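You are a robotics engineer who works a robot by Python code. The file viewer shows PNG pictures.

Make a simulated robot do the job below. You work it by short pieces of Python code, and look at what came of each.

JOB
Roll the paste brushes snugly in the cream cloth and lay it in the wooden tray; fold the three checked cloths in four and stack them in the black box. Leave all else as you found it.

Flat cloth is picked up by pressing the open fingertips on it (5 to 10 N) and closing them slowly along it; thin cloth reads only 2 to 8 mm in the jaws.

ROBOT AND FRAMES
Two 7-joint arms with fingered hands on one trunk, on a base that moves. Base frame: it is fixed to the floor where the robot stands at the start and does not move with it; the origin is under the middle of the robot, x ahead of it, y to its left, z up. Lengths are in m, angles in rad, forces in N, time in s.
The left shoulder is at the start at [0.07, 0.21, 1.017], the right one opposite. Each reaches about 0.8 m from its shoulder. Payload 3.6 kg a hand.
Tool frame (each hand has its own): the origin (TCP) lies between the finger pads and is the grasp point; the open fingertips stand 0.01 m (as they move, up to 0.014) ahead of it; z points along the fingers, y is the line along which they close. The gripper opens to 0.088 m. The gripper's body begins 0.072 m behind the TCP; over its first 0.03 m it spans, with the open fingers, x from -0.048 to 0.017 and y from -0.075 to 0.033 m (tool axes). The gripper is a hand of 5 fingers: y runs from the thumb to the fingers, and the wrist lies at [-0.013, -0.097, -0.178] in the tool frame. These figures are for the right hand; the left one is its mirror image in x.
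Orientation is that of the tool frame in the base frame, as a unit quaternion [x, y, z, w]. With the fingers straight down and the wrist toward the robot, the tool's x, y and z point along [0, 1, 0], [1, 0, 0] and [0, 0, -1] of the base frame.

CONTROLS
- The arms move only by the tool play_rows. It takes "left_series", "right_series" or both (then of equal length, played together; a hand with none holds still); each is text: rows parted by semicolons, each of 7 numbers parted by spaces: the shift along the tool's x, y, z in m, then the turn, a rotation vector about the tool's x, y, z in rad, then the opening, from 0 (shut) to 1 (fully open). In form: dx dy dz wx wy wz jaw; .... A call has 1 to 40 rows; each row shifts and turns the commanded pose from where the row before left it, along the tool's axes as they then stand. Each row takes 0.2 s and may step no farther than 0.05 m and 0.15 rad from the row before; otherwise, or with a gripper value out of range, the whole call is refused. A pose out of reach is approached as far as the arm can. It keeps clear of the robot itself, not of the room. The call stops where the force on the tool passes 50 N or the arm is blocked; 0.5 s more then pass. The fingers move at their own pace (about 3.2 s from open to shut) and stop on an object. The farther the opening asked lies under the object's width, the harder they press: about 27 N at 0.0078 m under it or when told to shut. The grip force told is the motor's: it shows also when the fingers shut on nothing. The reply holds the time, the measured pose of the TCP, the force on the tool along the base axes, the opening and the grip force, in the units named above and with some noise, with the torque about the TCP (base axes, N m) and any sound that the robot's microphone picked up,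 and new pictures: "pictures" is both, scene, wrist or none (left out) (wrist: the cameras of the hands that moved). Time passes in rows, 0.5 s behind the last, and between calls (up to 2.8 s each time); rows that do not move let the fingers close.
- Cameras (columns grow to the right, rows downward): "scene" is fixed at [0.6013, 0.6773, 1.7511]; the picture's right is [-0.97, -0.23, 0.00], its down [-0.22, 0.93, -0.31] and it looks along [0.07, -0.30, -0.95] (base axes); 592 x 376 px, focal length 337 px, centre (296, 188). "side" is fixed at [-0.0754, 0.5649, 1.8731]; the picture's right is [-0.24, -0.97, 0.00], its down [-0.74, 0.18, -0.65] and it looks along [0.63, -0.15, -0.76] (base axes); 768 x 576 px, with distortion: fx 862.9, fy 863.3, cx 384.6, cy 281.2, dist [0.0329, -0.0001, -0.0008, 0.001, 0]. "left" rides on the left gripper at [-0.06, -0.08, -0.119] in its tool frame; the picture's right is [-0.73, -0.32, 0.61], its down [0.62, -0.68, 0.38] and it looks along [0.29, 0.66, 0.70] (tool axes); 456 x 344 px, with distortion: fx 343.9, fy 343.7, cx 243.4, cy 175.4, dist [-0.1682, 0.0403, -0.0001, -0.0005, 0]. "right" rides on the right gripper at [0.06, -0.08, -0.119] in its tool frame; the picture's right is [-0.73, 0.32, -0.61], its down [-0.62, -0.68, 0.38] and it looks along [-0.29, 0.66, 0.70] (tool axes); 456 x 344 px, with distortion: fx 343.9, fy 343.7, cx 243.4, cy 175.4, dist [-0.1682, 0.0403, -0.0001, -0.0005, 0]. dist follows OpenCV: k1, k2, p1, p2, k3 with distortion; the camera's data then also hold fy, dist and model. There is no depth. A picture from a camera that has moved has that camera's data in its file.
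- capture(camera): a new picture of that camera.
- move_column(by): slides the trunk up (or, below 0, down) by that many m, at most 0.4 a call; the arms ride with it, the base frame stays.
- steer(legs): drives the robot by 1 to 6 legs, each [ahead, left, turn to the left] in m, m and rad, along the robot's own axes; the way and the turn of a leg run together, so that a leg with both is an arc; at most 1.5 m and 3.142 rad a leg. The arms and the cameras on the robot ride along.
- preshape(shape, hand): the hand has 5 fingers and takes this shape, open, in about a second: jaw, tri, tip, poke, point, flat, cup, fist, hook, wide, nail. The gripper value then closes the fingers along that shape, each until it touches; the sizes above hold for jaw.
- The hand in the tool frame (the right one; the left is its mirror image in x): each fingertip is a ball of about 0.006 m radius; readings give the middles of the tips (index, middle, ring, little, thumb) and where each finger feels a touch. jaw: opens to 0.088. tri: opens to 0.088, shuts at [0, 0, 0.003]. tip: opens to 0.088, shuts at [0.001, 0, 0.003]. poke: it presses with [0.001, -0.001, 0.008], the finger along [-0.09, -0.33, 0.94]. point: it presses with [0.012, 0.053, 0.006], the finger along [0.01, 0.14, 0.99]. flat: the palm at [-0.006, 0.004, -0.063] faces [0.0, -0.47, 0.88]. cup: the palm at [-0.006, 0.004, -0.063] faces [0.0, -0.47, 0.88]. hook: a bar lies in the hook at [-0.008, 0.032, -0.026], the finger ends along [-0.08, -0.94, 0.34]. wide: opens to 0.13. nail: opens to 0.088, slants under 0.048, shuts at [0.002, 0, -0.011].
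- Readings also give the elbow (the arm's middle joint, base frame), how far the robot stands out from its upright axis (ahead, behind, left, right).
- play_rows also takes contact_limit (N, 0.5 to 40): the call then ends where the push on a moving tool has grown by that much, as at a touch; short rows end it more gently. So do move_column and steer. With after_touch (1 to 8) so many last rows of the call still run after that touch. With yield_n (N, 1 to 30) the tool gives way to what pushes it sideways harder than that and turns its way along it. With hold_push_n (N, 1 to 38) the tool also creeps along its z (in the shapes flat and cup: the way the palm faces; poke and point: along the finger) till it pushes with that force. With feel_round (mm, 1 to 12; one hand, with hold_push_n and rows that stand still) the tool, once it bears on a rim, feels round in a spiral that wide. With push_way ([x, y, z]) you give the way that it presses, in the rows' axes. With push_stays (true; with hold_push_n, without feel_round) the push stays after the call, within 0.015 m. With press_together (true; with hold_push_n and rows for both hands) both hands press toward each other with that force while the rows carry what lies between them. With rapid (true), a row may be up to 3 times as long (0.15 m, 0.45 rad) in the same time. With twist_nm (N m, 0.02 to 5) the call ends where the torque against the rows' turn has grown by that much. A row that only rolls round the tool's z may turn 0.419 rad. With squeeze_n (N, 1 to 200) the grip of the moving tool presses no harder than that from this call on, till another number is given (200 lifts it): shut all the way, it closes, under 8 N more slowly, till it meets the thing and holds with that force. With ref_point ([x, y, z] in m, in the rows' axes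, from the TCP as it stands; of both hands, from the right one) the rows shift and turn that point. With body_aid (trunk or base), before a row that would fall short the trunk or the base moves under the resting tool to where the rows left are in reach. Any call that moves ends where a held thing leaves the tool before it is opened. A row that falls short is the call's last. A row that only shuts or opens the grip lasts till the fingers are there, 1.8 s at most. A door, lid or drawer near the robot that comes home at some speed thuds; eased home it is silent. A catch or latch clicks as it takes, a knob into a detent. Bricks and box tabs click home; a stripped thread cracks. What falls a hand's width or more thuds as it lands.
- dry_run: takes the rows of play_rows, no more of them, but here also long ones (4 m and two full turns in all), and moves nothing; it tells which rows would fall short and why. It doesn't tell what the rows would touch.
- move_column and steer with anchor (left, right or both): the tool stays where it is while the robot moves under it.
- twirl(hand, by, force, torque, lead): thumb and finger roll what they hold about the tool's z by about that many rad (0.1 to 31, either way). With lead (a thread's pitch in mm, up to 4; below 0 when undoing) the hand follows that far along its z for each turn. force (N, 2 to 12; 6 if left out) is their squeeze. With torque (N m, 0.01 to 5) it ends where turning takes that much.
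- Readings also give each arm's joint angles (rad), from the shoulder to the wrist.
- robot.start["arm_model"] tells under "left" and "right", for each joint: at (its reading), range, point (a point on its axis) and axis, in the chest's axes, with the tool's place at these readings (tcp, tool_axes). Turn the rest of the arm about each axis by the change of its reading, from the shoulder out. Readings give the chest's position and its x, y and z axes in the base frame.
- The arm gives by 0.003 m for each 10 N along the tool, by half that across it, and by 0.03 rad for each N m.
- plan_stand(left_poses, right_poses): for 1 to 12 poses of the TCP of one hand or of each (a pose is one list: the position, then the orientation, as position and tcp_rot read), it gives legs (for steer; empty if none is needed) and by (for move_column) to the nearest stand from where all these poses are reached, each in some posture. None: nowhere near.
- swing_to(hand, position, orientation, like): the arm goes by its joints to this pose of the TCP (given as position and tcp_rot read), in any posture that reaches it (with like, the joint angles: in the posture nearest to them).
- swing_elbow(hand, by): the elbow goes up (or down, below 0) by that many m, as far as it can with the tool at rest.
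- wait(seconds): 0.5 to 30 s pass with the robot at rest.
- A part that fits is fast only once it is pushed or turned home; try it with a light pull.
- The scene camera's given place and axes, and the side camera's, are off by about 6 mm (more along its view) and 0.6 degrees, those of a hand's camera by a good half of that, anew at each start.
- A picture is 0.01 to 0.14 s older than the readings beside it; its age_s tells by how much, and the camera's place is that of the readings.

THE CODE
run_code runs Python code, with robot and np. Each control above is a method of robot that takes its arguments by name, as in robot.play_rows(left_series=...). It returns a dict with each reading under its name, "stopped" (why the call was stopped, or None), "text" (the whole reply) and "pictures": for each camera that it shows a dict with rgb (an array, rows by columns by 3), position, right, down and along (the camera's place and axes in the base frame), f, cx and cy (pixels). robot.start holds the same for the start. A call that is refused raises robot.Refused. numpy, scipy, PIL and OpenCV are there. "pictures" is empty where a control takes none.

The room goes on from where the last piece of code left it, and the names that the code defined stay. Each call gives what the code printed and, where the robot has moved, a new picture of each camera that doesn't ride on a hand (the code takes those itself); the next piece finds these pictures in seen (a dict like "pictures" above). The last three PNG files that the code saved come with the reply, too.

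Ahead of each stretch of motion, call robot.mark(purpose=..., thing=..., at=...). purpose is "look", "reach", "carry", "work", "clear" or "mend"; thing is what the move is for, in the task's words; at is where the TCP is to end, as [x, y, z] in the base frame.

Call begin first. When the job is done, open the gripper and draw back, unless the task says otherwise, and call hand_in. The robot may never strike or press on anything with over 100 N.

Request:
begin()

```text
The code runs in /workdir/runs/start0.
time: 0.0
left_position: [0.3651, 0.4366, 0.9582]
left_tcp_rot: [0.707, 0.707, 0.0, 0.003]
left_ft_force: [0.0, 0.0, 0.0]
left_moment: [0.0, 0.0, 0.0]
left_width: 0.0878
left_grip_force: 0.1
left_shape: jaw
left_fingertips: [[-0.0051, 0.0495, 0.0022], [0.0086, 0.0503, 0.0034], [0.0232, 0.05, 0.0], [0.0361, 0.0486, -0.0159], [0.0, -0.05, 0.0012]]
left_joint angles: [0.815, 2.15, -0.684, 2.171, 1.864, -0.887, 0.244]
left_elbow: [-0.026, 0.477, 1.138]
right_position: [0.4738, 0.0104, 0.8915]
right_tcp_rot: [0.707, 0.707, -0.001, -0.001]
right_ft_force: [0.0, 0.0, 0.0]
right_moment: [0.0, 0.0, 0.0]
right_width: 0.0878
right_grip_force: 0.2
right_shape: jaw
right_fingertips: [[0.0048, 0.0489, 0.0025], [-0.0085, 0.0504, 0.0029], [-0.023, 0.0501, 0.0], [-0.036, 0.0483, -0.0161], [0.0005, -0.0504, 0.0008]]
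right_joint angles: [2.161, 0.291, -1.995, 2.0, -1.815, 1.196, -1.374]
right_elbow: [0.327, -0.273, 1.175]
trunk travel left (down, up): [-0.553, 0.387]
robot x, y, heading: [-0.0038, 0.0032, -0.002]
stands out: [0.54, 0.27, 0.55, 0.34]
chest position: [0.0018, 0.0015, 1.017]
chest axes: [[1.0, 0.0, -0.0018], [0.0, 1.0, -0.0014], [0.0018, 0.0014, 1.0]]
at 0 s; pictures: scene, side
```

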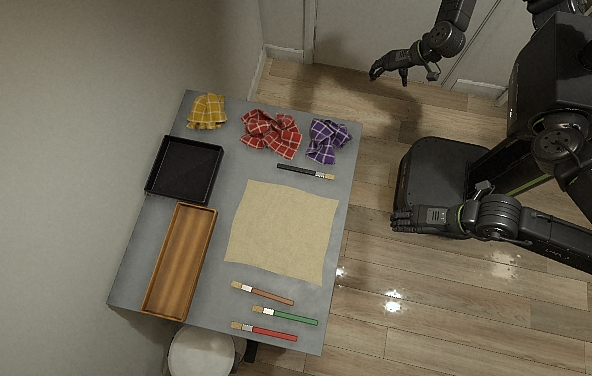

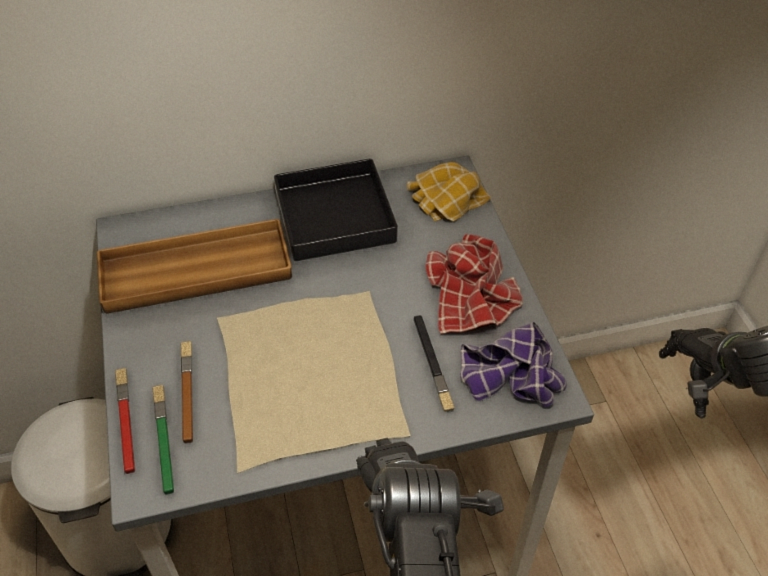

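```python
import numpy as np, cv2, json
from PIL import Image
s=robot.start
for k,v in s.items():
    if k not in('pictures','text'): print(k,v)
for k,p in s['pictures'].items():
    print(k,{a:(b if a!='rgb' else b.shape) for a,b in p.items()})
def up(img,box,sc,name):
    x0,y0,x1,y1=box
    im=cv2.resize(img[y0:y1,x0:x1],None,fx=sc,fy=sc,interpolation=cv2.INTER_CUBIC)
    Image.fromarray(im).save(name)
up(s['pictures']['scene']['rgb'],(90,70,390,376),4,'a.png')
up(s['pictures']['side']['rgb'],(80,140,620,560),2.5,'b.png')
print([m for m in dir(robot) if not m.startswith('_')])
```

```text
stopped None
time 0.0
left_position [0.3651, 0.4366, 0.9582]
left_tcp_rot [0.707, 0.707, 0.0, 0.003]
left_ft_force [0.0, 0.0, 0.0]
left_moment [0.0, 0.0, 0.0]
left_width 0.0878
left_grip_force 0.1
left_shape jaw
left_fingertips [[-0.0051, 0.0495, 0.0022], [0.0086, 0.0503, 0.0034], [0.0232, 0.05, 0.0], [0.0361, 0.0486, -0.0159], [0.0, -0.05, 0.0012]]
left_joint angles [0.815, 2.15, -0.684, 2.171, 1.864, -0.887, 0.244]
left_elbow [-0.026, 0.477, 1.138]
right_position [0.4738, 0.0104, 0.8915]
right_tcp_rot [0.707, 0.707, -0.001, -0.001]
right_ft_force [0.0, 0.0, 0.0]
right_moment [0.0, 0.0, 0.0]
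right_width 0.0878
right_grip_force 0.2
right_shape jaw
right_fingertips [[0.0048, 0.0489, 0.0025], [-0.0085, 0.0504, 0.0029], [-0.023, 0.0501, 0.0], [-0.036, 0.0483, -0.0161], [0.0005, -0.0504, 0.0008]]
right_joint angles [2.161, 0.291, -1.995, 2.0, -1.815, 1.196, -1.374]
right_elbow [0.327, -0.273, 1.175]
trunk travel left (down, up) [-0.553, 0.387]
robot x, y, heading [-0.0038, 0.0032, -0.002]
stands out [0.54, 0.27, 0.55, 0.34]
chest position [0.0018, 0.0015, 1.017]
chest axes [[1.0, 0.0, -0.0018], [0.0, 1.0, -0.0014], [0.0018, 0.0014, 1.0]]
arm_model {'left': {'at': [0.81455, 2.15094, -0.68487, 2.17171, 1.86454, -0.8861, 0.244], 'range': [[-1.15192, 2.96706], [-0.40143, 2.56563], [-2.56563, 2.56563], [0.03491, 2.51327], [-2.86234, 2.86234], [-1.41372, 1.41372], [-3.00197, 3.00197]], 'point': [[0.0682, 0.1409, 0.0005], [0.0682, 0.2088, 0.0006], [0.0315, 0.2857, 0.0352], [-0.0276, 0.4753, 0.122], [0.0693, 0.4837, 0.1301], [0.2636, 0.4467, 0.121], [0.297, 0.4466, 0.0773]], 'axis': [[0.0, -1.0, -0.0014], [0.6849, -0.0011, 0.7286], [0.3994, -0.8358, -0.3767], [0.0387, 0.4258, -0.904], [-0.9813, 0.1868, 0.046], [-0.1916, -0.9707, -0.1452], [-0.6071, 0.0009, 0.7946]], 'slides': [False, False, False, False, False, False, False], 'tcp': [0.3617, 0.4339, -0.0562], 'tool_axes': [[-0.0004, 1.0, -0.0014], [1.0, 0.0004, 0.0066], [0.0066, -0.0014, -1.0]]}, 'right': {'at': [2.16142, 0.2906, -1.99509, 2.00015, -1.81602, 1.19573, -1.37305], 'range': [[-1.15192, 2.96706], [-0.40143, 2.56563], [-2.56563, 2.56563], [0.03491, 2.51327], [-2.86234, 2.86234], [-1.41372, 1.41372], [-3.00197, 3.00197]], 'point': [[0.0682, -0.1438, 0.0001], [0.0682, -0.2118, 0.0], [0.1414, -0.2382, 0.0492], [0.325, -0.2745, 0.1583], [0.3585, -0.1864, 0.1329], [0.3734, -0.0054, 0.0538], [0.4066, -0.0052, 0.01]],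 'axis': [[0.0, -1.0, -0.0014], [0.5584, 0.0012, -0.8296], [0.7948, -0.2874, 0.5345], [-0.411, 0.3931, 0.8225], [0.0752, 0.9138, -0.3992], [-0.7816, -0.1946, -0.5927], [0.6037, 0.003, -0.7972]], 'slides': [False, False, False, False, False, False, False], 'tcp': [0.4707, 0.0079, -0.1237], 'tool_axes': [[-0.0003, 1.0, 0.0035], [1.0, 0.0003, 0.0024], [0.0024, 0.0035, -1.0]]}}
scene {'position': array([0.6013, 0.6773, 1.7511]), 'right': array([-0.9733, -0.2295,  0.    ]), 'down': array([-0.2183,  0.9258, -0.3085]), 'along': array([ 0.0708, -0.3003, -0.9512]), 'f': 337.0, 'cx': 296.0, 'cy': 188.0, 'age_s': 0.078, 'rgb': (376, 592, 3)}
right {'position': array([0.3949, 0.0702, 1.0113]), 'right': array([ 0.3241, -0.7245,  0.6084]), 'down': array([-0.6805, -0.6252, -0.3821]), 'along': array([ 0.6572, -0.2902, -0.6956]), 'f': 343.9, 'cx': 243.4, 'cy': 175.4, 'fy': 343.7, 'dist': array([-1.682e-01,  4.030e-02, -1.000e-04, -5.000e-04,  0.000e+00]), 'model': 'radial', 'age_s': 0.025, 'rgb': (344, 456, 3)}
left {'position': array([0.2857, 0.3768, 1.0776]), 'right': array([-0.3193, -0.7304, -0.6038]), 'down': array([-0.6805,  0.6201, -0.3902]), 'along': array([ 0.6594,  0.2862, -0.6952]), 'f': 343.9, 'cx': 243.4, 'cy': 175.4, 'fy': 343.7, 'dist': array([-1.682e-01,  4.030e-02, -1.000e-04, -5.000e-04,  0.000e+00]), 'model': 'radial', 'age_s': 0.037, 'rgb': (344, 456, 3)}
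side {'position': array([-0.0754,  0.5649,  1.8731]), 'right': array([-0.2352, -0.9719,  0.    ]), 'down': array([-0.7366,  0.1783, -0.6524]), 'along': array([ 0.6341, -0.1534, -0.7579]), 'f': 862.9, 'cx': 384.6, 'cy': 281.2, 'fy': 863.3, 'dist': array([ 0.0329, -0.0001, -0.0008,  0.001 ,  0.    ]), 'model': 'radial', 'age_s': 0.037, 'rgb': (576, 768, 3)}
['Refused', 'start']
at 0 s; pictures: a.png, b.png
```

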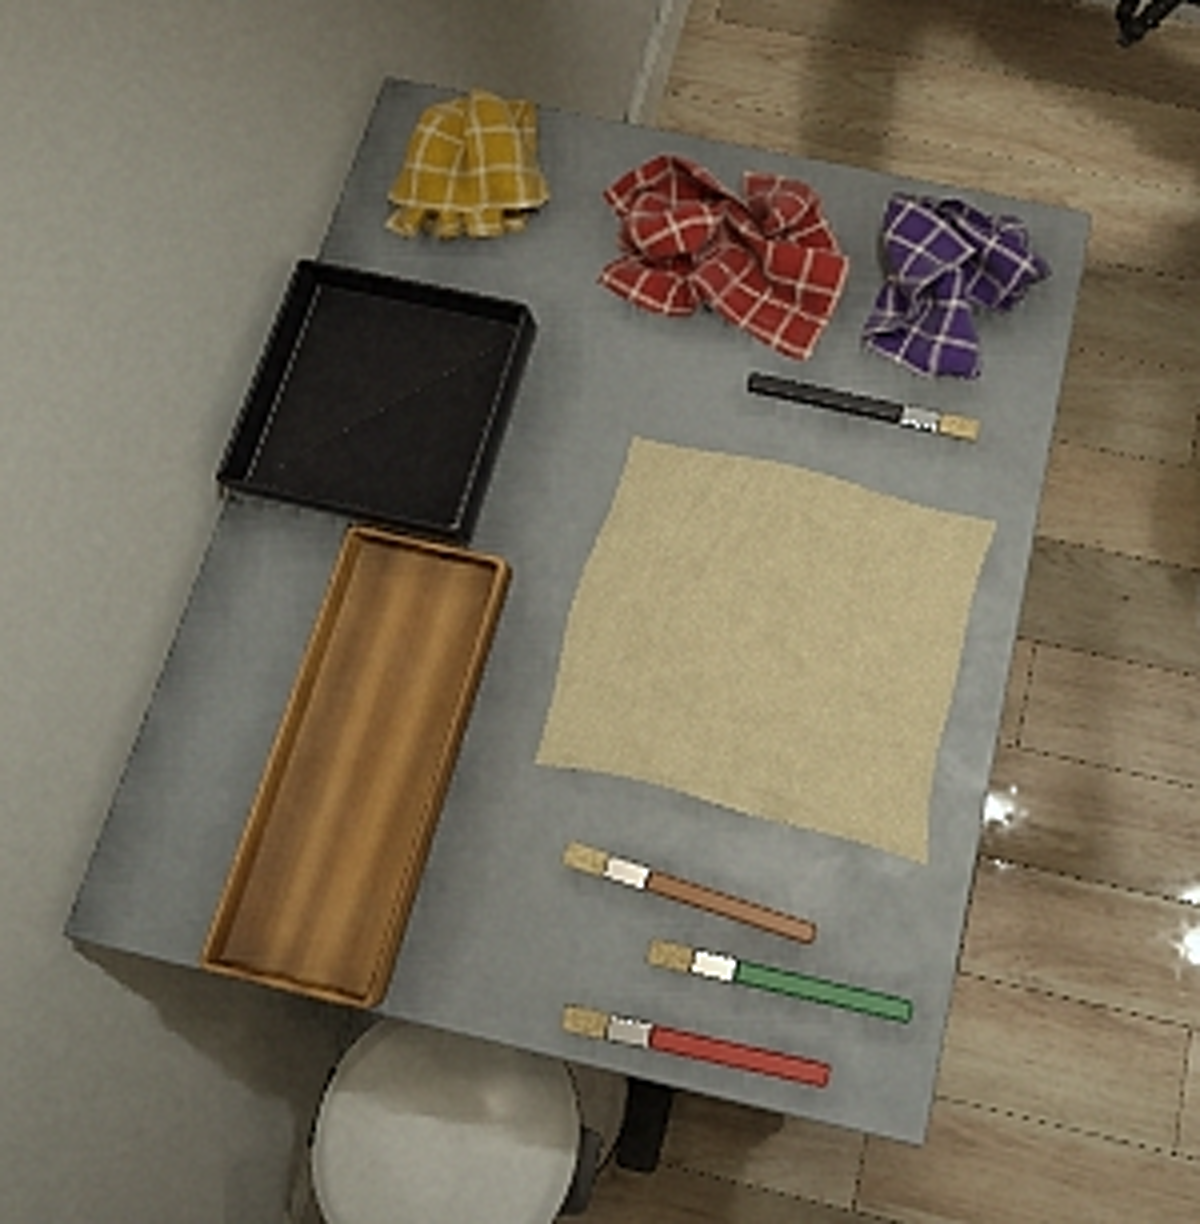

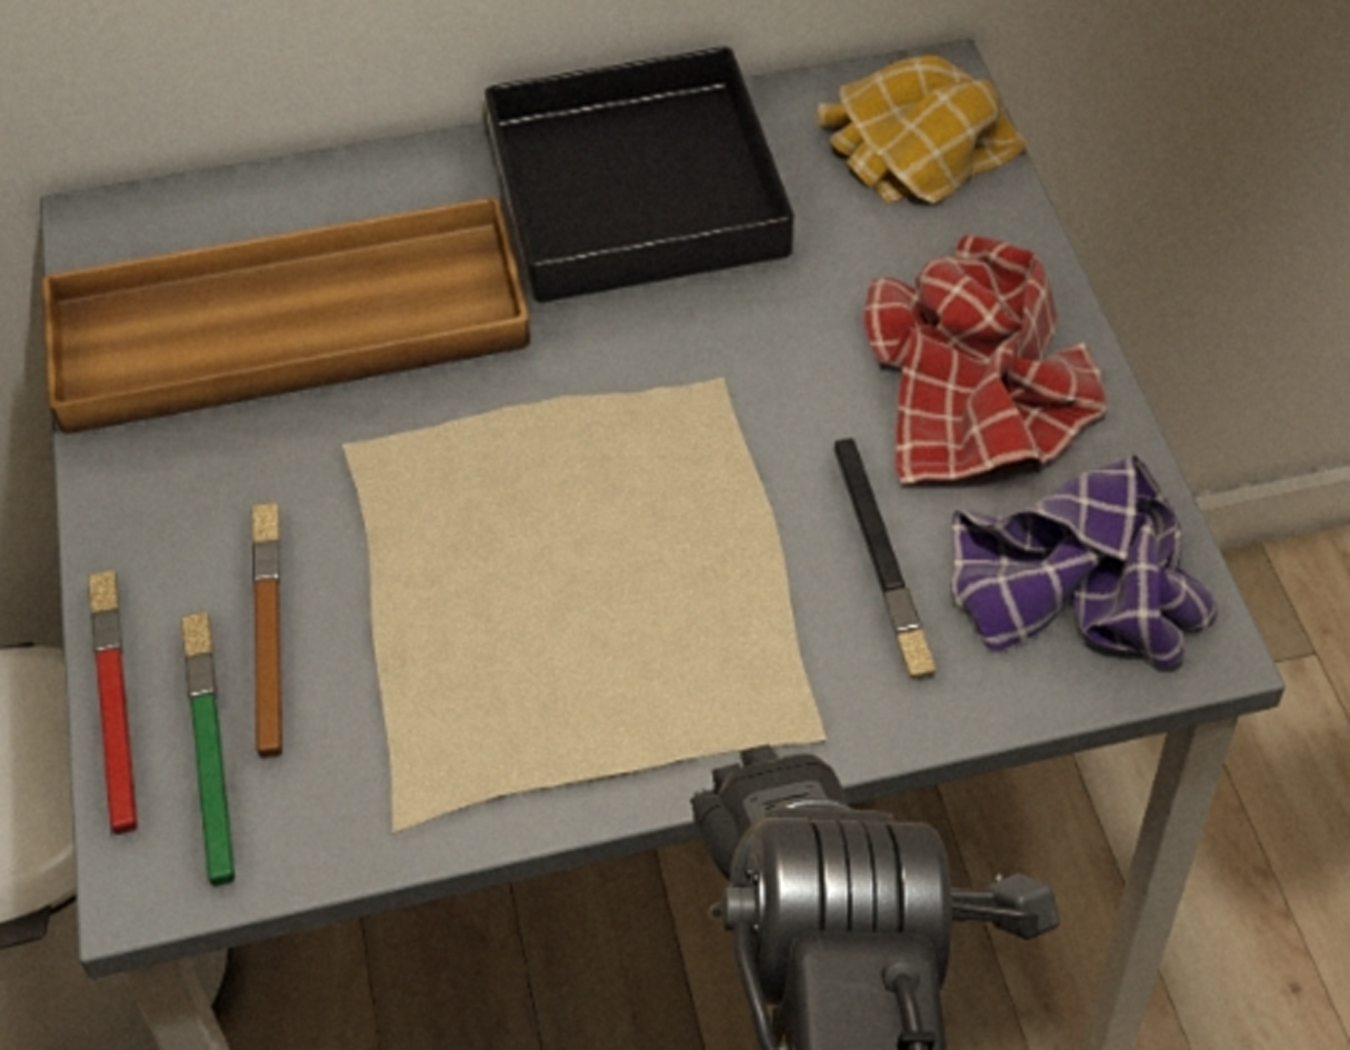

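```python
def ray(p,uv):
    uv=np.array(uv,float)
    K=np.array([[p['f'],0,p['cx']],[0,p.get('fy',p['f']),p['cy']],[0,0,1]])
    d=p.get('dist',np.zeros(5))
    n=cv2.undistortPointsIter(uv.reshape(-1,1,2),K,np.array(d,float),None,None,(3,50,1e-9)).reshape(-1,2)
    r=n[:,:1]*p['right']+n[:,1:2]*p['down']+p['along']
    r/=np.linalg.norm(r,axis=1,keepdims=True)
    return r[0] if uv.ndim==1 else r
def onz(p,uv,z):
    r=ray(p,uv); o=np.array(p['position'])
    t=(z-o[2])/r[...,2]
    return o+r*np.asarray(t)[...,None]
def proj(p,X):
    X=np.array(X,float); d=X.reshape(-1,3)-p['position']
    c=np.stack([d@p['right'],d@p['down'],d@p['along']],1)
    K=np.array([[p['f'],0,p['cx']],[0,p.get('fy',p['f']),p['cy']],[0,0,1]])
    uv=cv2.projectPoints(c,np.zeros(3),np.zeros(3),K,np.array(p.get('dist',np.zeros(5)),float))[0].reshape(-1,2)
    return uv[0] if X.ndim==1 else uv
def tri(*obs):
    A=np.zeros((3,3));b=np.zeros(3)
    for p,uv in obs:
        r=ray(p,uv);M=np.eye(3)-np.outer(r,r);A+=M;b+=M@p['position']
    X=np.linalg.solve(A,b)
    e=[np.linalg.norm(np.cross(X-p['position'],ray(p,uv))) for p,uv in obs]
    return X,max(e)
P0=robot.start['pictures']
sc,sd=P0['scene'],P0['side']
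A=lambda x,y:((x+.5)/4-.5+90,(y+.5)/4-.5+70)
B=lambda x,y:((x+.5)/2.5-.5+80,(y+.5)/2.5-.5+140)
pts={'tab far R':((386,77),(973,39)),'tab near R':((1091,214),(1283,685)),'tab near L':((924,1143),(83,965)),'tab far L':((66,933),(42,197)),
'cream farR':((634,437),(724,378)),'cream nearR':((996,521),(825,740)),'cream nearL':((927,863),(393,832)),'cream farL':((536,764),(343,445)),
'box rim farR':((301,260),(732,47)),'box rim nearR':((528,303),(793,215)),'box rim nearL':((459,533),(533,263)),'box rim farL':((218,480),(485,89)),
'tray farR':((352,527),(497,200)),'tray nearR':((508,562),(529,316)),'tray nearL':((376,1006),(53,405)),'tray farL':((201,965),(45,274)),
'blk end':((750,382),(845,440)),'blk tip':((978,430),(922,673)),'or tip':((565,853),(265,505)),'or end':((814,935),(270,750)),
'gr tip':((650,952),(195,615)),'gr end':((911,1011),(222,878)),'red tip':((564,1018),(102,573)),'red end':((829,1076),(124,827))}
for k,(a,b) in pts.items():
    X,e=tri((sc,A(*a)),(sd,B(*b)));print(k,X.round(4),round(e,4))
Image.fromarray(cv2.resize(np.hstack([P0['left']['rgb'],P0['right']['rgb']]),None,fx=1.7,fy=1.7,interpolation=cv2.INTER_CUBIC)).save('a.png')
```

```text
tab far R [1.1156 0.1109 0.7735] 0.0007
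tab near R [0.5157 0.1074 0.7817] 0.0005
tab near L [0.5058 0.8012 0.7783] 0.0019
tab far L [1.1026 0.8086 0.7795] 0.0017
cream farR [0.8228 0.3748 0.7813] 0.0013
cream nearR [0.5411 0.3789 0.7848] 0.0004
cream nearL [0.5407 0.6293 0.7855] 0.0015
cream farL [0.8227 0.6264 0.7849] 0.0021
box rim farR [1.1052 0.3037 0.8133] 0.0018
box rim nearR [0.9209 0.3027 0.8208] 0.0005
box rim nearL [0.9156 0.4848 0.8227] 0.0029
box rim farL [1.1008 0.4873 0.8157] 0.0011
tray farR [0.9988 0.4962 0.8043] 0.0014
tray nearR [0.878  0.495  0.8132] 0.0032
tray nearL [0.8701 0.7983 0.8188] 0.0023
tray farL [0.991  0.8015 0.814 ] 0.0023
blk end [0.7466 0.3133 0.7899] 0.002
blk tip [0.5684 0.3131 0.7896] 0.0004
or tip [0.7852 0.6793 0.7863] 0.0024
or end [0.6057 0.6916 0.7912] 0.0026
gr tip [0.7106 0.7274 0.7888] 0.0028
gr end [0.532  0.7237 0.7912] 0.0022
red tip [0.755  0.7802 0.7887] 0.0028
red end [0.5758 0.7743 0.7917] 0.0025
at 0 s; pictures: a.png
```

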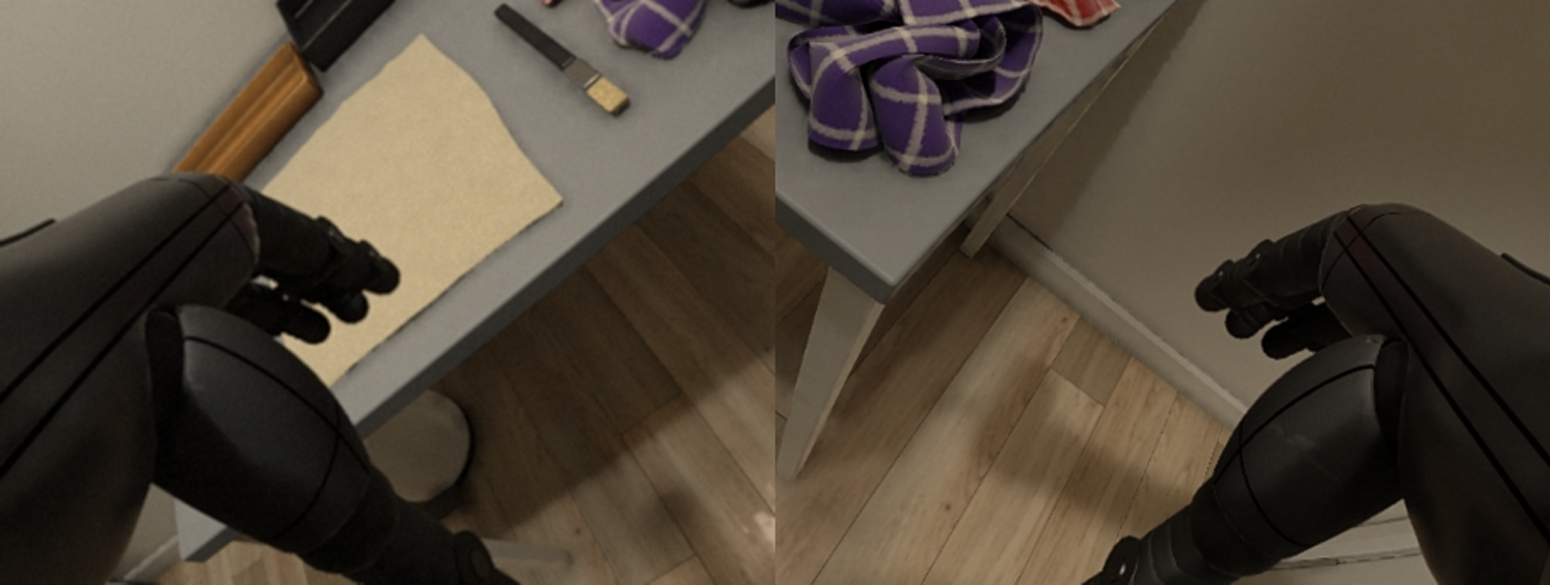

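```python
ZT=0.78
def topview(p,z=None,x0=0.48,x1=1.14,y0=0.08,y1=0.84,res=0.0006,grid=0.05):
    z=ZT if z is None else z
    xs=np.arange(x1,x0,-res);ys=np.arange(y1,y0,-res)
    Y,X=np.meshgrid(ys,xs)
    d=np.stack([X,Y,np.full_like(X,z)],-1)-p['position']
    w=d@p['along'];w=np.where(w>0.01,w,np.nan)
    a=d@p['right']/w;b=d@p['down']/w
    k=np.array(p.get('dist',np.zeros(5)));r2=a*a+b*b;f=1+k[0]*r2+k[1]*r2*r2
    u=p['f']*(a*f+2*k[2]*a*b+k[3]*(r2+2*a*a))+p['cx'];v=p.get('fy',p['f'])*(b*f+k[2]*(r2+2*b*b)+2*k[3]*a*b)+p['cy']
    im=cv2.remap(p['rgb'],np.nan_to_num(u,nan=-9).astype('f4'),np.nan_to_num(v,nan=-9).astype('f4'),cv2.INTER_CUBIC)
    im=np.clip(255*(im/255.)**0.8,0,255).astype('u1')
    if grid:
        ov=im.copy()
        for x in np.arange(np.ceil(x0/grid-1e-6)*grid,x1,grid):
            r=int(round((x1-x)/res));cv2.line(ov,(0,r),(im.shape[1],r),(0,255,255),1)
        for y in np.arange(np.ceil(y0/grid-1e-6)*grid,y1,grid):
            c=int(round((y1-y)/res));cv2.line(ov,(c,0),(c,im.shape[0]),(0,255,255),1)
        im=cv2.addWeighted(ov,.25,im,.75,0)
        for x in np.arange(np.ceil(x0/grid-1e-6)*grid,x1,grid):
            cv2.putText(im,'%.2f'%x,(2,int(round((x1-x)/res))-2),0,.4,(0,255,255),1)
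        for y in np.arange(np.ceil(y0/grid-1e-6)*grid,y1,grid):
            cv2.putText(im,'%.2f'%y,(int(round((y1-y)/res))+2,12),0,.4,(0,255,255),1)
    return im
def save(im,n): Image.fromarray(im).save(n)
save(topview(sd,0.784),'a.png');save(topview(sc,0.784),'b.png')
up(sc['rgb'],(300,0,592,376),3,'c.png')
for uv in [(410,141),(393,222),(400,236),(470,140)]: print(uv,onz(sc,uv,0.2).round(3),onz(sc,uv,0.0).round(3))
print('legs',onz(sd,(528,575),0.3),onz(sd,(563,432),0.75),onz(sd,(140,535),0.75))
```

```text
(410, 141) [ 0.212 -0.189  0.2  ] [ 0.162 -0.3    0.   ]
(393, 222) [0.236 0.246 0.2  ] [0.189 0.191 0.   ]
(400, 236) [0.195 0.304 0.2  ] [0.143 0.256 0.   ]
(470, 140) [-0.084 -0.264  0.2  ] [-0.172 -0.386  0.   ]
legs [0.47986979 0.15736384 0.3       ] [0.51375287 0.1491153  0.75      ] [0.49839626 0.76995801 0.75      ]
at 0 s; pictures: a.png, b.png, c.png
```

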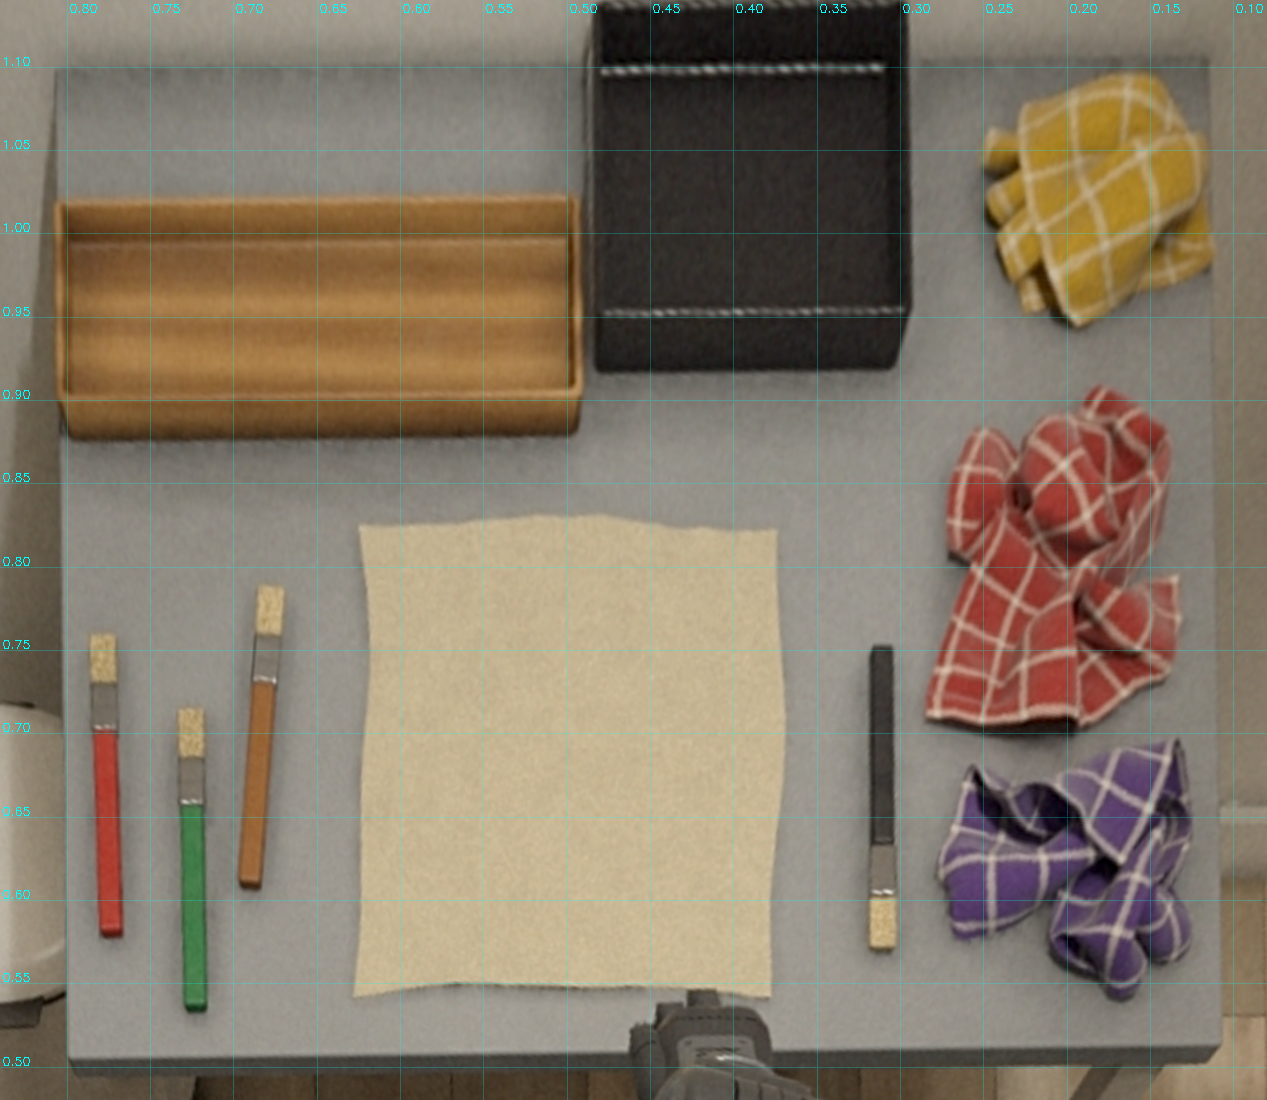

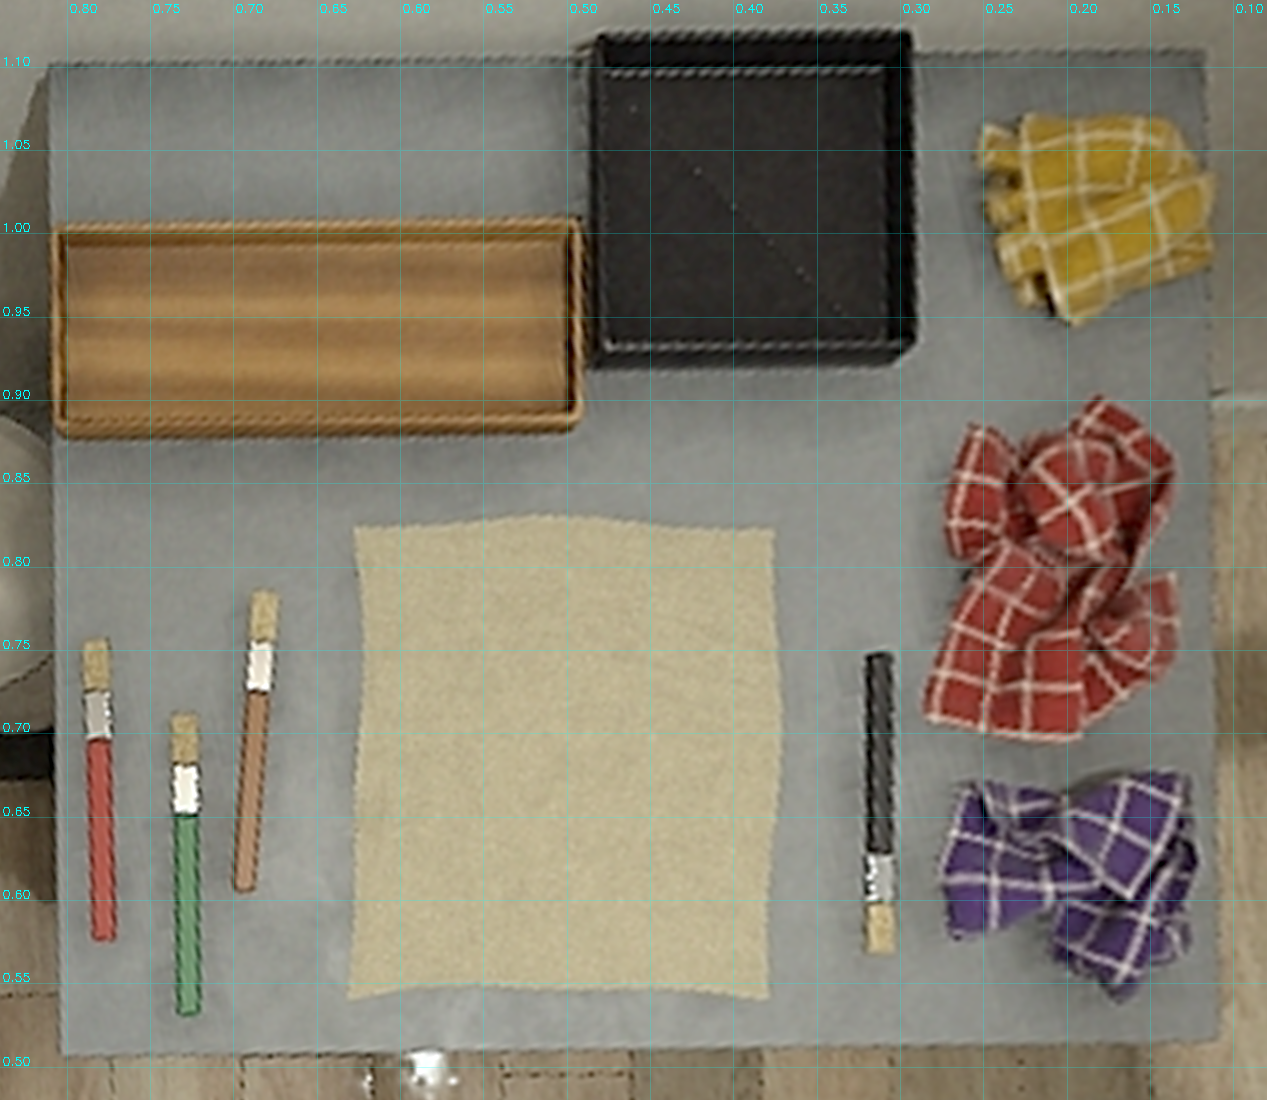

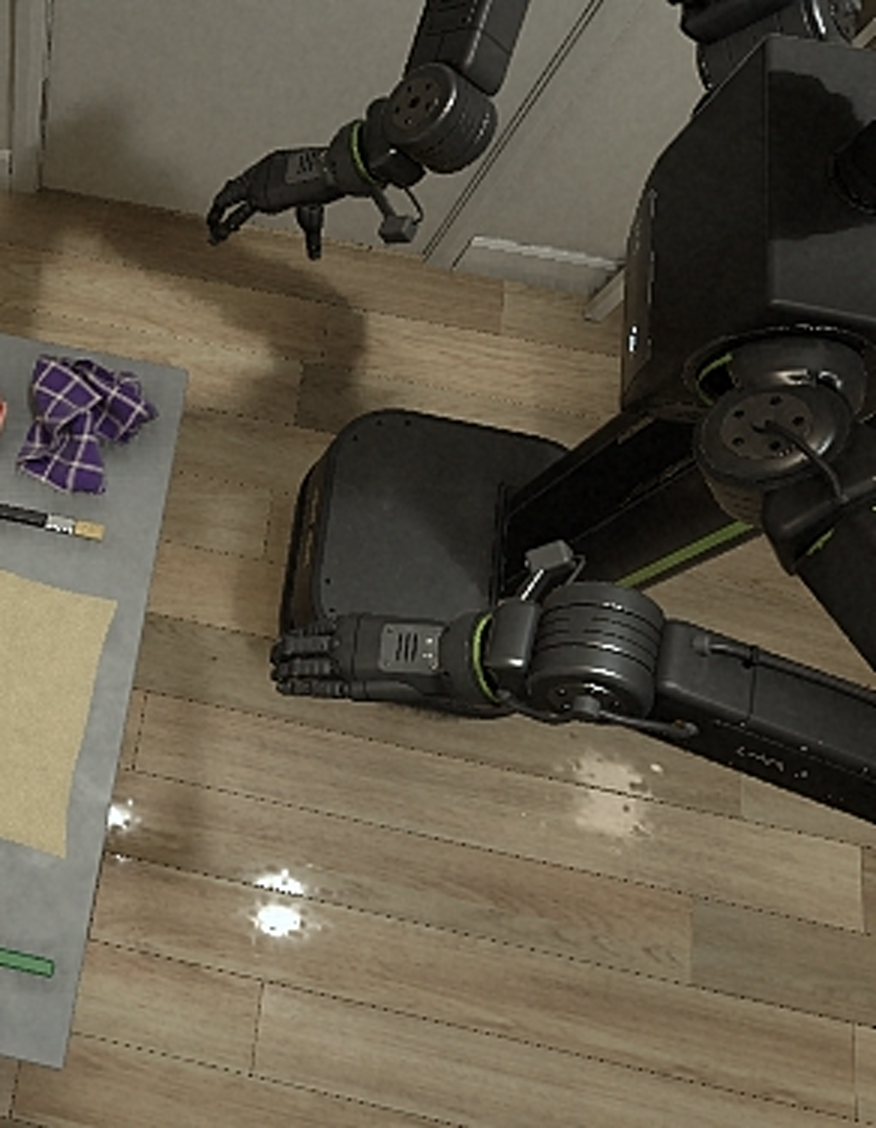

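```python
from scipy.spatial.transform import Rotation as Rot, Slerp
from scipy.optimize import least_squares
AM=robot.start['arm_model']
R0=np.array([[0,1,0],[1,0,0],[0,0,-1.]]).T
def RR(yaw=0,pitch=0,roll=0):
    return Rot.from_euler('ZYX',[yaw,pitch,roll],degrees=True).as_matrix()@R0
def ypr(R): return Rot.from_matrix(R@R0.T).as_euler('ZYX',degrees=True)
def rod(a,t):
    K=np.array([[0,-a[2],a[1]],[a[2],0,-a[0]],[-a[1],a[0],0]]);return np.eye(3)+np.sin(t)*K+(1-np.cos(t))*K@K
ARM={}
for h in('left','right'):
    m=AM[h];ax=np.array(m['axis']);ax/=np.linalg.norm(ax,axis=1,keepdims=True)
    ARM[h]=dict(at=np.array(m['at']),rng=np.array(m['range']),pt=np.array(m['point']),ax=ax,tcp=np.array(m['tcp']),R=Rot.from_matrix(np.array(m['tool_axes']).T).as_matrix())
def fk(h,q):
    m=ARM[h];R=np.eye(3);t=np.zeros(3);pts=[];axs=[]
    for i in range(7):
        pts.append(R@m['pt'][i]+t);axs.append(R@m['ax'][i])
        Ri=rod(m['ax'][i],q[i]-m['at'][i]);t=t+R@(m['pt'][i]-Ri@m['pt'][i]);R=R@Ri
    return R@m['tcp']+t,R@m['R'],np.array(pts),np.array(axs)
def ik(h,p,R,q0,chest,it=60,marg=0.05):
    m=ARM[h];q=np.array(q0,float);p=np.array(p)-chest;lo=m['rng'][:,0]+marg;hi=m['rng'][:,1]-marg
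    mid=(lo+hi)/2;half=(hi-lo)/2
    for k in range(it):
        x,Rx,pts,axs=fk(h,q)
        e=np.r_[p-x,0.3*Rot.from_matrix(R@Rx.T).as_rotvec()]
        if np.linalg.norm(e)<3e-4 and k>5:break
        J=np.vstack([np.cross(axs,x-pts).T,0.3*axs.T])
        u=(q-mid)/half;w=1/(1+20*u**8)
        Jw=J*w;G=np.linalg.inv(Jw@J.T+1e-4*np.eye(6))
        n=-0.1*u**5
        dq=Jw.T@G@(e-J@n)+n
        dq*=min(1,0.3/np.abs(dq).max());q=np.clip(q+dq,lo,hi)
    return q,np.linalg.norm(e),pts+chest
QN={h:None for h in ARM}
rng=np.random.default_rng(0)
def bestik(h,p,R,chest,n=8):
    best=None
    for k in range(n):
        m=ARM[h];q0=m['at'] if k==0 else m['rng'][:,0]+(0.15+0.7*rng.random(7))*(m['rng'][:,1]-m['rng'][:,0])
        q,e,pts=ik(h,p,R,q0,chest)
        mg=np.minimum(q-m['rng'][:,0],m['rng'][:,1]-q).min()
        sc_=(-e*100 if e>1e-3 else mg)
        if best is None or sc_>best[0]:best=(sc_,q,e,pts)
    return best
tests=[('left',(0.62,0.725,0.787),(-90,0)),('left',(0.70,0.685,0.787),(-90,0)),('left',(0.62,0.5,0.79),(0,0)),('right',(0.66,0.313,0.787),(90,0)),('right',(0.62,0.5,0.79),(0,-15)),
('right',(0.64,0.5,0.80),(0,55)),('right',(0.78,0.5,0.80),(0,55)),('left',(0.56,0.6,0.787),(0,0)),('right',(0.56,0.4,0.787),(0,0)),('left',(0.935,0.65,0.80),(0,0)),('right',(1.0,0.39,0.80),(0,-10)),('right',(0.96,0.2,0.80),(0,-10))]
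for bx in(0.16,0.22,0.28):
  for cz in(1.1,1.2,1.3):
    ch=np.array([bx,0.46,cz])
    print(bx,cz,[round(bestik(h,p,RR(*o),ch,4)[0],2) for h,p,o in tests])
```

```text
0.16 1.1 [np.float64(0.48), np.float64(0.24), np.float64(0.22), np.float64(0.28), np.float64(0.13), np.float64(-0.12), np.float64(-8.39), np.float64(0.13), np.float64(0.15), np.float64(-7.17), np.float64(-7.05), np.float64(-2.48)]
0.16 1.2 [np.float64(0.56), np.float64(0.27), np.float64(0.19), np.float64(0.3), np.float64(0.28), np.float64(-0.25), np.float64(-10.06), np.float64(0.16), np.float64(0.15), np.float64(-4.76), np.float64(-9.66), np.float64(-5.45)]
0.16 1.3 [np.float64(0.63), np.float64(0.31), np.float64(0.35), np.float64(0.29), np.float64(0.38), np.float64(-3.47), np.float64(-13.08), np.float64(0.45), np.float64(0.36), np.float64(-8.57), np.float64(-14.45), np.float64(-9.5)]
0.22 1.1 [np.float64(0.35), np.float64(0.27), np.float64(0.16), np.float64(-7.67), np.float64(0.13), np.float64(0.19), np.float64(-5.37), np.float64(-3.7), np.float64(-0.15), np.float64(0.52), np.float64(-1.42), np.float64(0.6)]
0.22 1.2 [np.float64(0.51), np.float64(0.33), np.float64(0.14), np.float64(-12.99), np.float64(0.25), np.float64(0.2), np.float64(-5.77), np.float64(0.21), np.float64(0.19), np.float64(0.43), np.float64(-4.47), np.float64(0.31)]
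0.22 1.3 [np.float64(0.59), np.float64(0.4), np.float64(0.23), np.float64(0.53), np.float64(0.37), np.float64(0.19), np.float64(-8.85), np.float64(0.29), np.float64(0.26), np.float64(-3.51), np.float64(-9.13), np.float64(-4.48)]
0.28 1.1 [np.float64(0.42), np.float64(0.3), np.float64(-0.13), np.float64(0.29), np.float64(0.16), np.float64(0.25), np.float64(-1.25), np.float64(-8.09), np.float64(-4.2), np.float64(0.54), np.float64(0.59), np.float64(0.73)]
0.28 1.2 [np.float64(0.63), np.float64(0.46), np.float64(0.18), np.float64(0.31), np.float64(0.32), np.float64(0.26), np.float64(-1.61), np.float64(0.1), np.float64(0.21), np.float64(0.55), np.float64(0.42), np.float64(0.86)]
0.28 1.3 [np.float64(0.78), np.float64(0.56), np.float64(0.41), np.float64(0.76), np.float64(0.32), np.float64(0.29), np.float64(-4.77), np.float64(0.24), np.float64(0.29), np.float64(0.59), np.float64(-3.95), np.float64(0.4)]
at 0 s; pictures: none, as the robot has not moved
```

```python
def cap(c,n=1):
    ims=[]
    for i in range(n):
        r=robot.capture(camera=c);p=r['pictures'][c];ims.append(p['rgb'].astype('f4'))
    p=dict(p);p['rgb']=np.clip(np.mean(ims,0)+.5,0,255).astype('u1');return p
r=robot.capture(camera='side');print(r.keys());print(r['text'])
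S0={c:cap(c,4) for c in('side','scene','left','right')}
up(S0['side']['rgb'],(395,150,585,420),5,'a.png')
up(S0['side']['rgb'],(105,330,205,500),7,'b.png')
up(S0['left']['rgb'],(270,0,400,90),9,'c.png')
```

```text
dict_keys(['stopped', 'text', 'taken', 'pictures'])
taken
at 0 s; pictures: a.png, b.png, c.png
```

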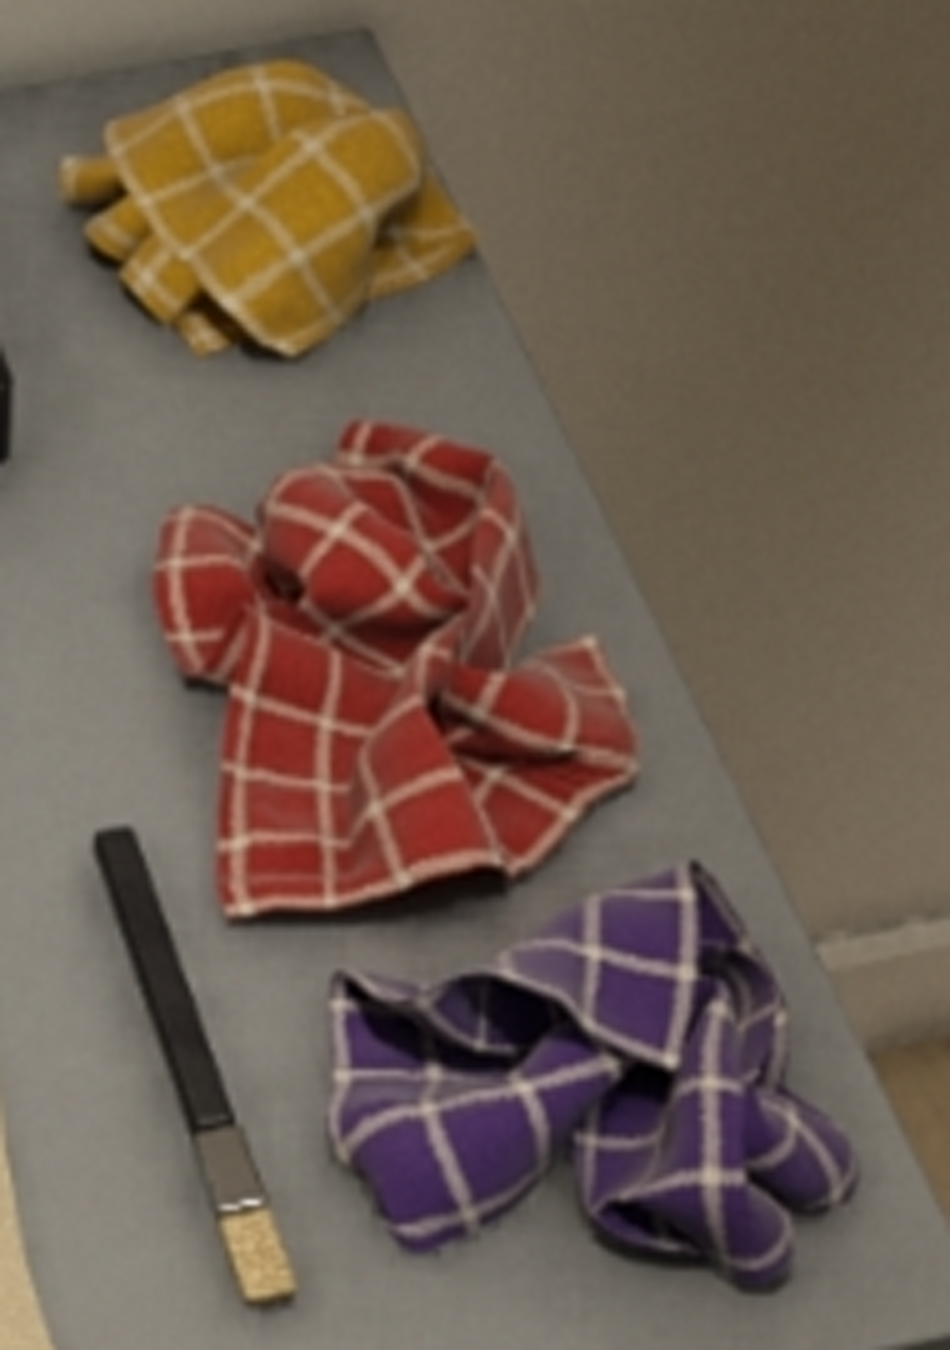

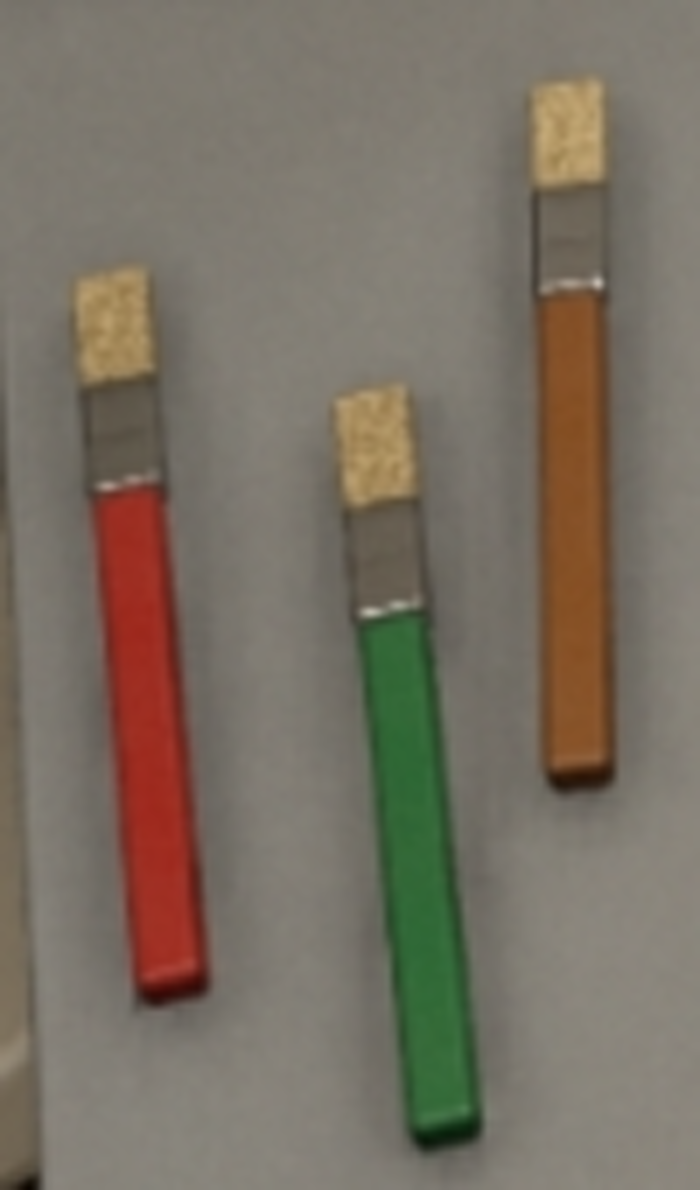

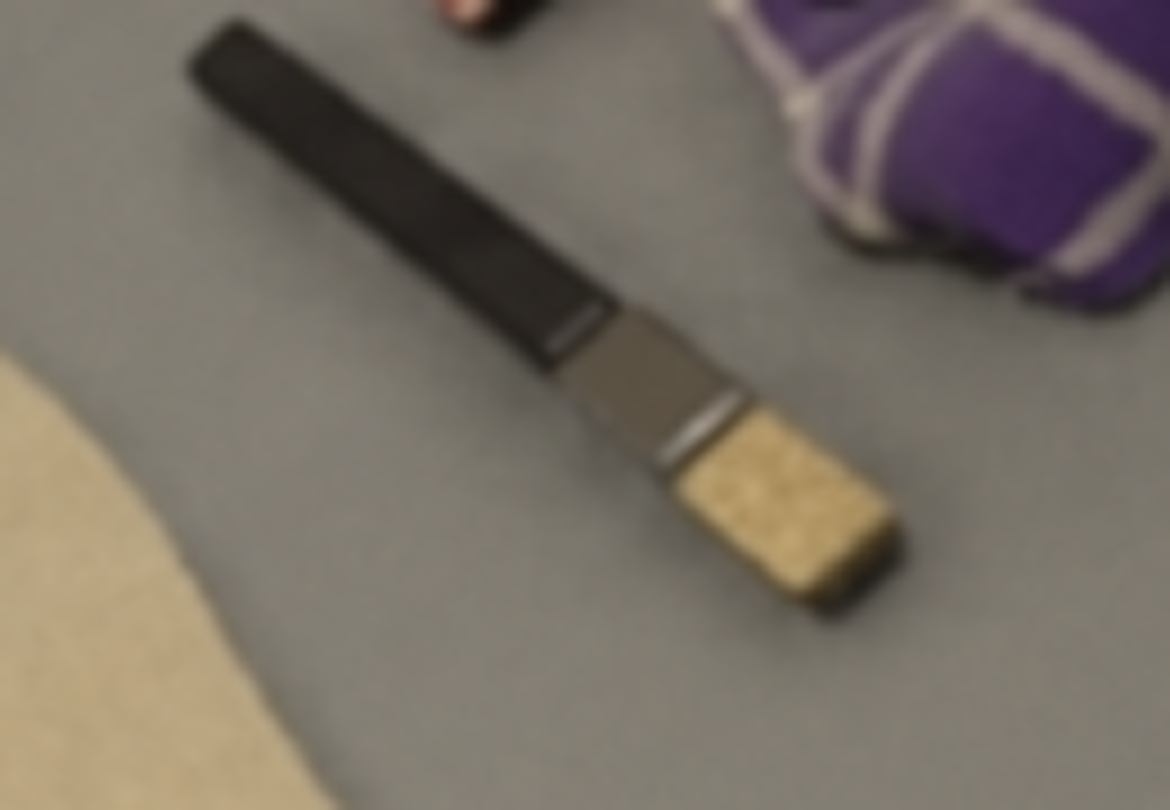

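```python
robot.mark(purpose='reach',thing='paste brushes',at=[0.62,0.91,1.19])
r=robot.move_column(by=0.23);print(r['stopped'])
r=robot.steer(legs=[[0.25,0.475,0]]);print(r['text'])
LAST=r
```

```text
None
time: 6.7
left_position: [0.6167, 0.9075, 1.1896]
left_tcp_rot: [0.709, 0.705, 0.0, 0.002]
left_ft_force: [-0.2, 0.1, 0.0]
left_moment: [-0.01, 0.0, 0.01]
left_width: 0.0878
left_grip_force: 0.0
left_shape: jaw
left_fingertips: [[-0.0051, 0.0495, 0.0022], [0.0086, 0.0503, 0.0034], [0.0232, 0.05, 0.0], [0.0361, 0.0486, -0.0159], [0.0, -0.05, 0.0012]]
left_joint angles: [0.817, 2.152, -0.684, 2.175, 1.866, -0.888, 0.246]
left_elbow: [0.227, 0.952, 1.369]
right_position: [0.7234, 0.4812, 1.122]
right_tcp_rot: [0.709, 0.705, 0.0, -0.001]
right_ft_force: [-0.2, 0.9, 0.0]
right_moment: [-0.11, 0.0, -0.05]
right_width: 0.0878
right_grip_force: 0.1
right_shape: jaw
right_fingertips: [[0.0048, 0.0489, 0.0025], [-0.0085, 0.0504, 0.0029], [-0.023, 0.0501, 0.0], [-0.036, 0.0483, -0.0161], [0.0005, -0.0504, 0.0008]]
right_joint angles: [2.161, 0.293, -1.993, 2.002, -1.815, 1.197, -1.374]
right_elbow: [0.576, 0.2, 1.405]
trunk travel left (down, up): [-0.783, 0.157]
robot x, y, heading: [0.2483, 0.4754, -0.005]
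stands out: [0.54, 0.27, 0.54, 0.34]
chest position: [0.2518, 0.4752, 1.2471]
chest axes: [[1.0, -0.0053, -0.0008], [0.0053, 1.0, 0.0001], [0.0008, -0.0001, 1.0]]
at 7 s; pictures: scene, side
```

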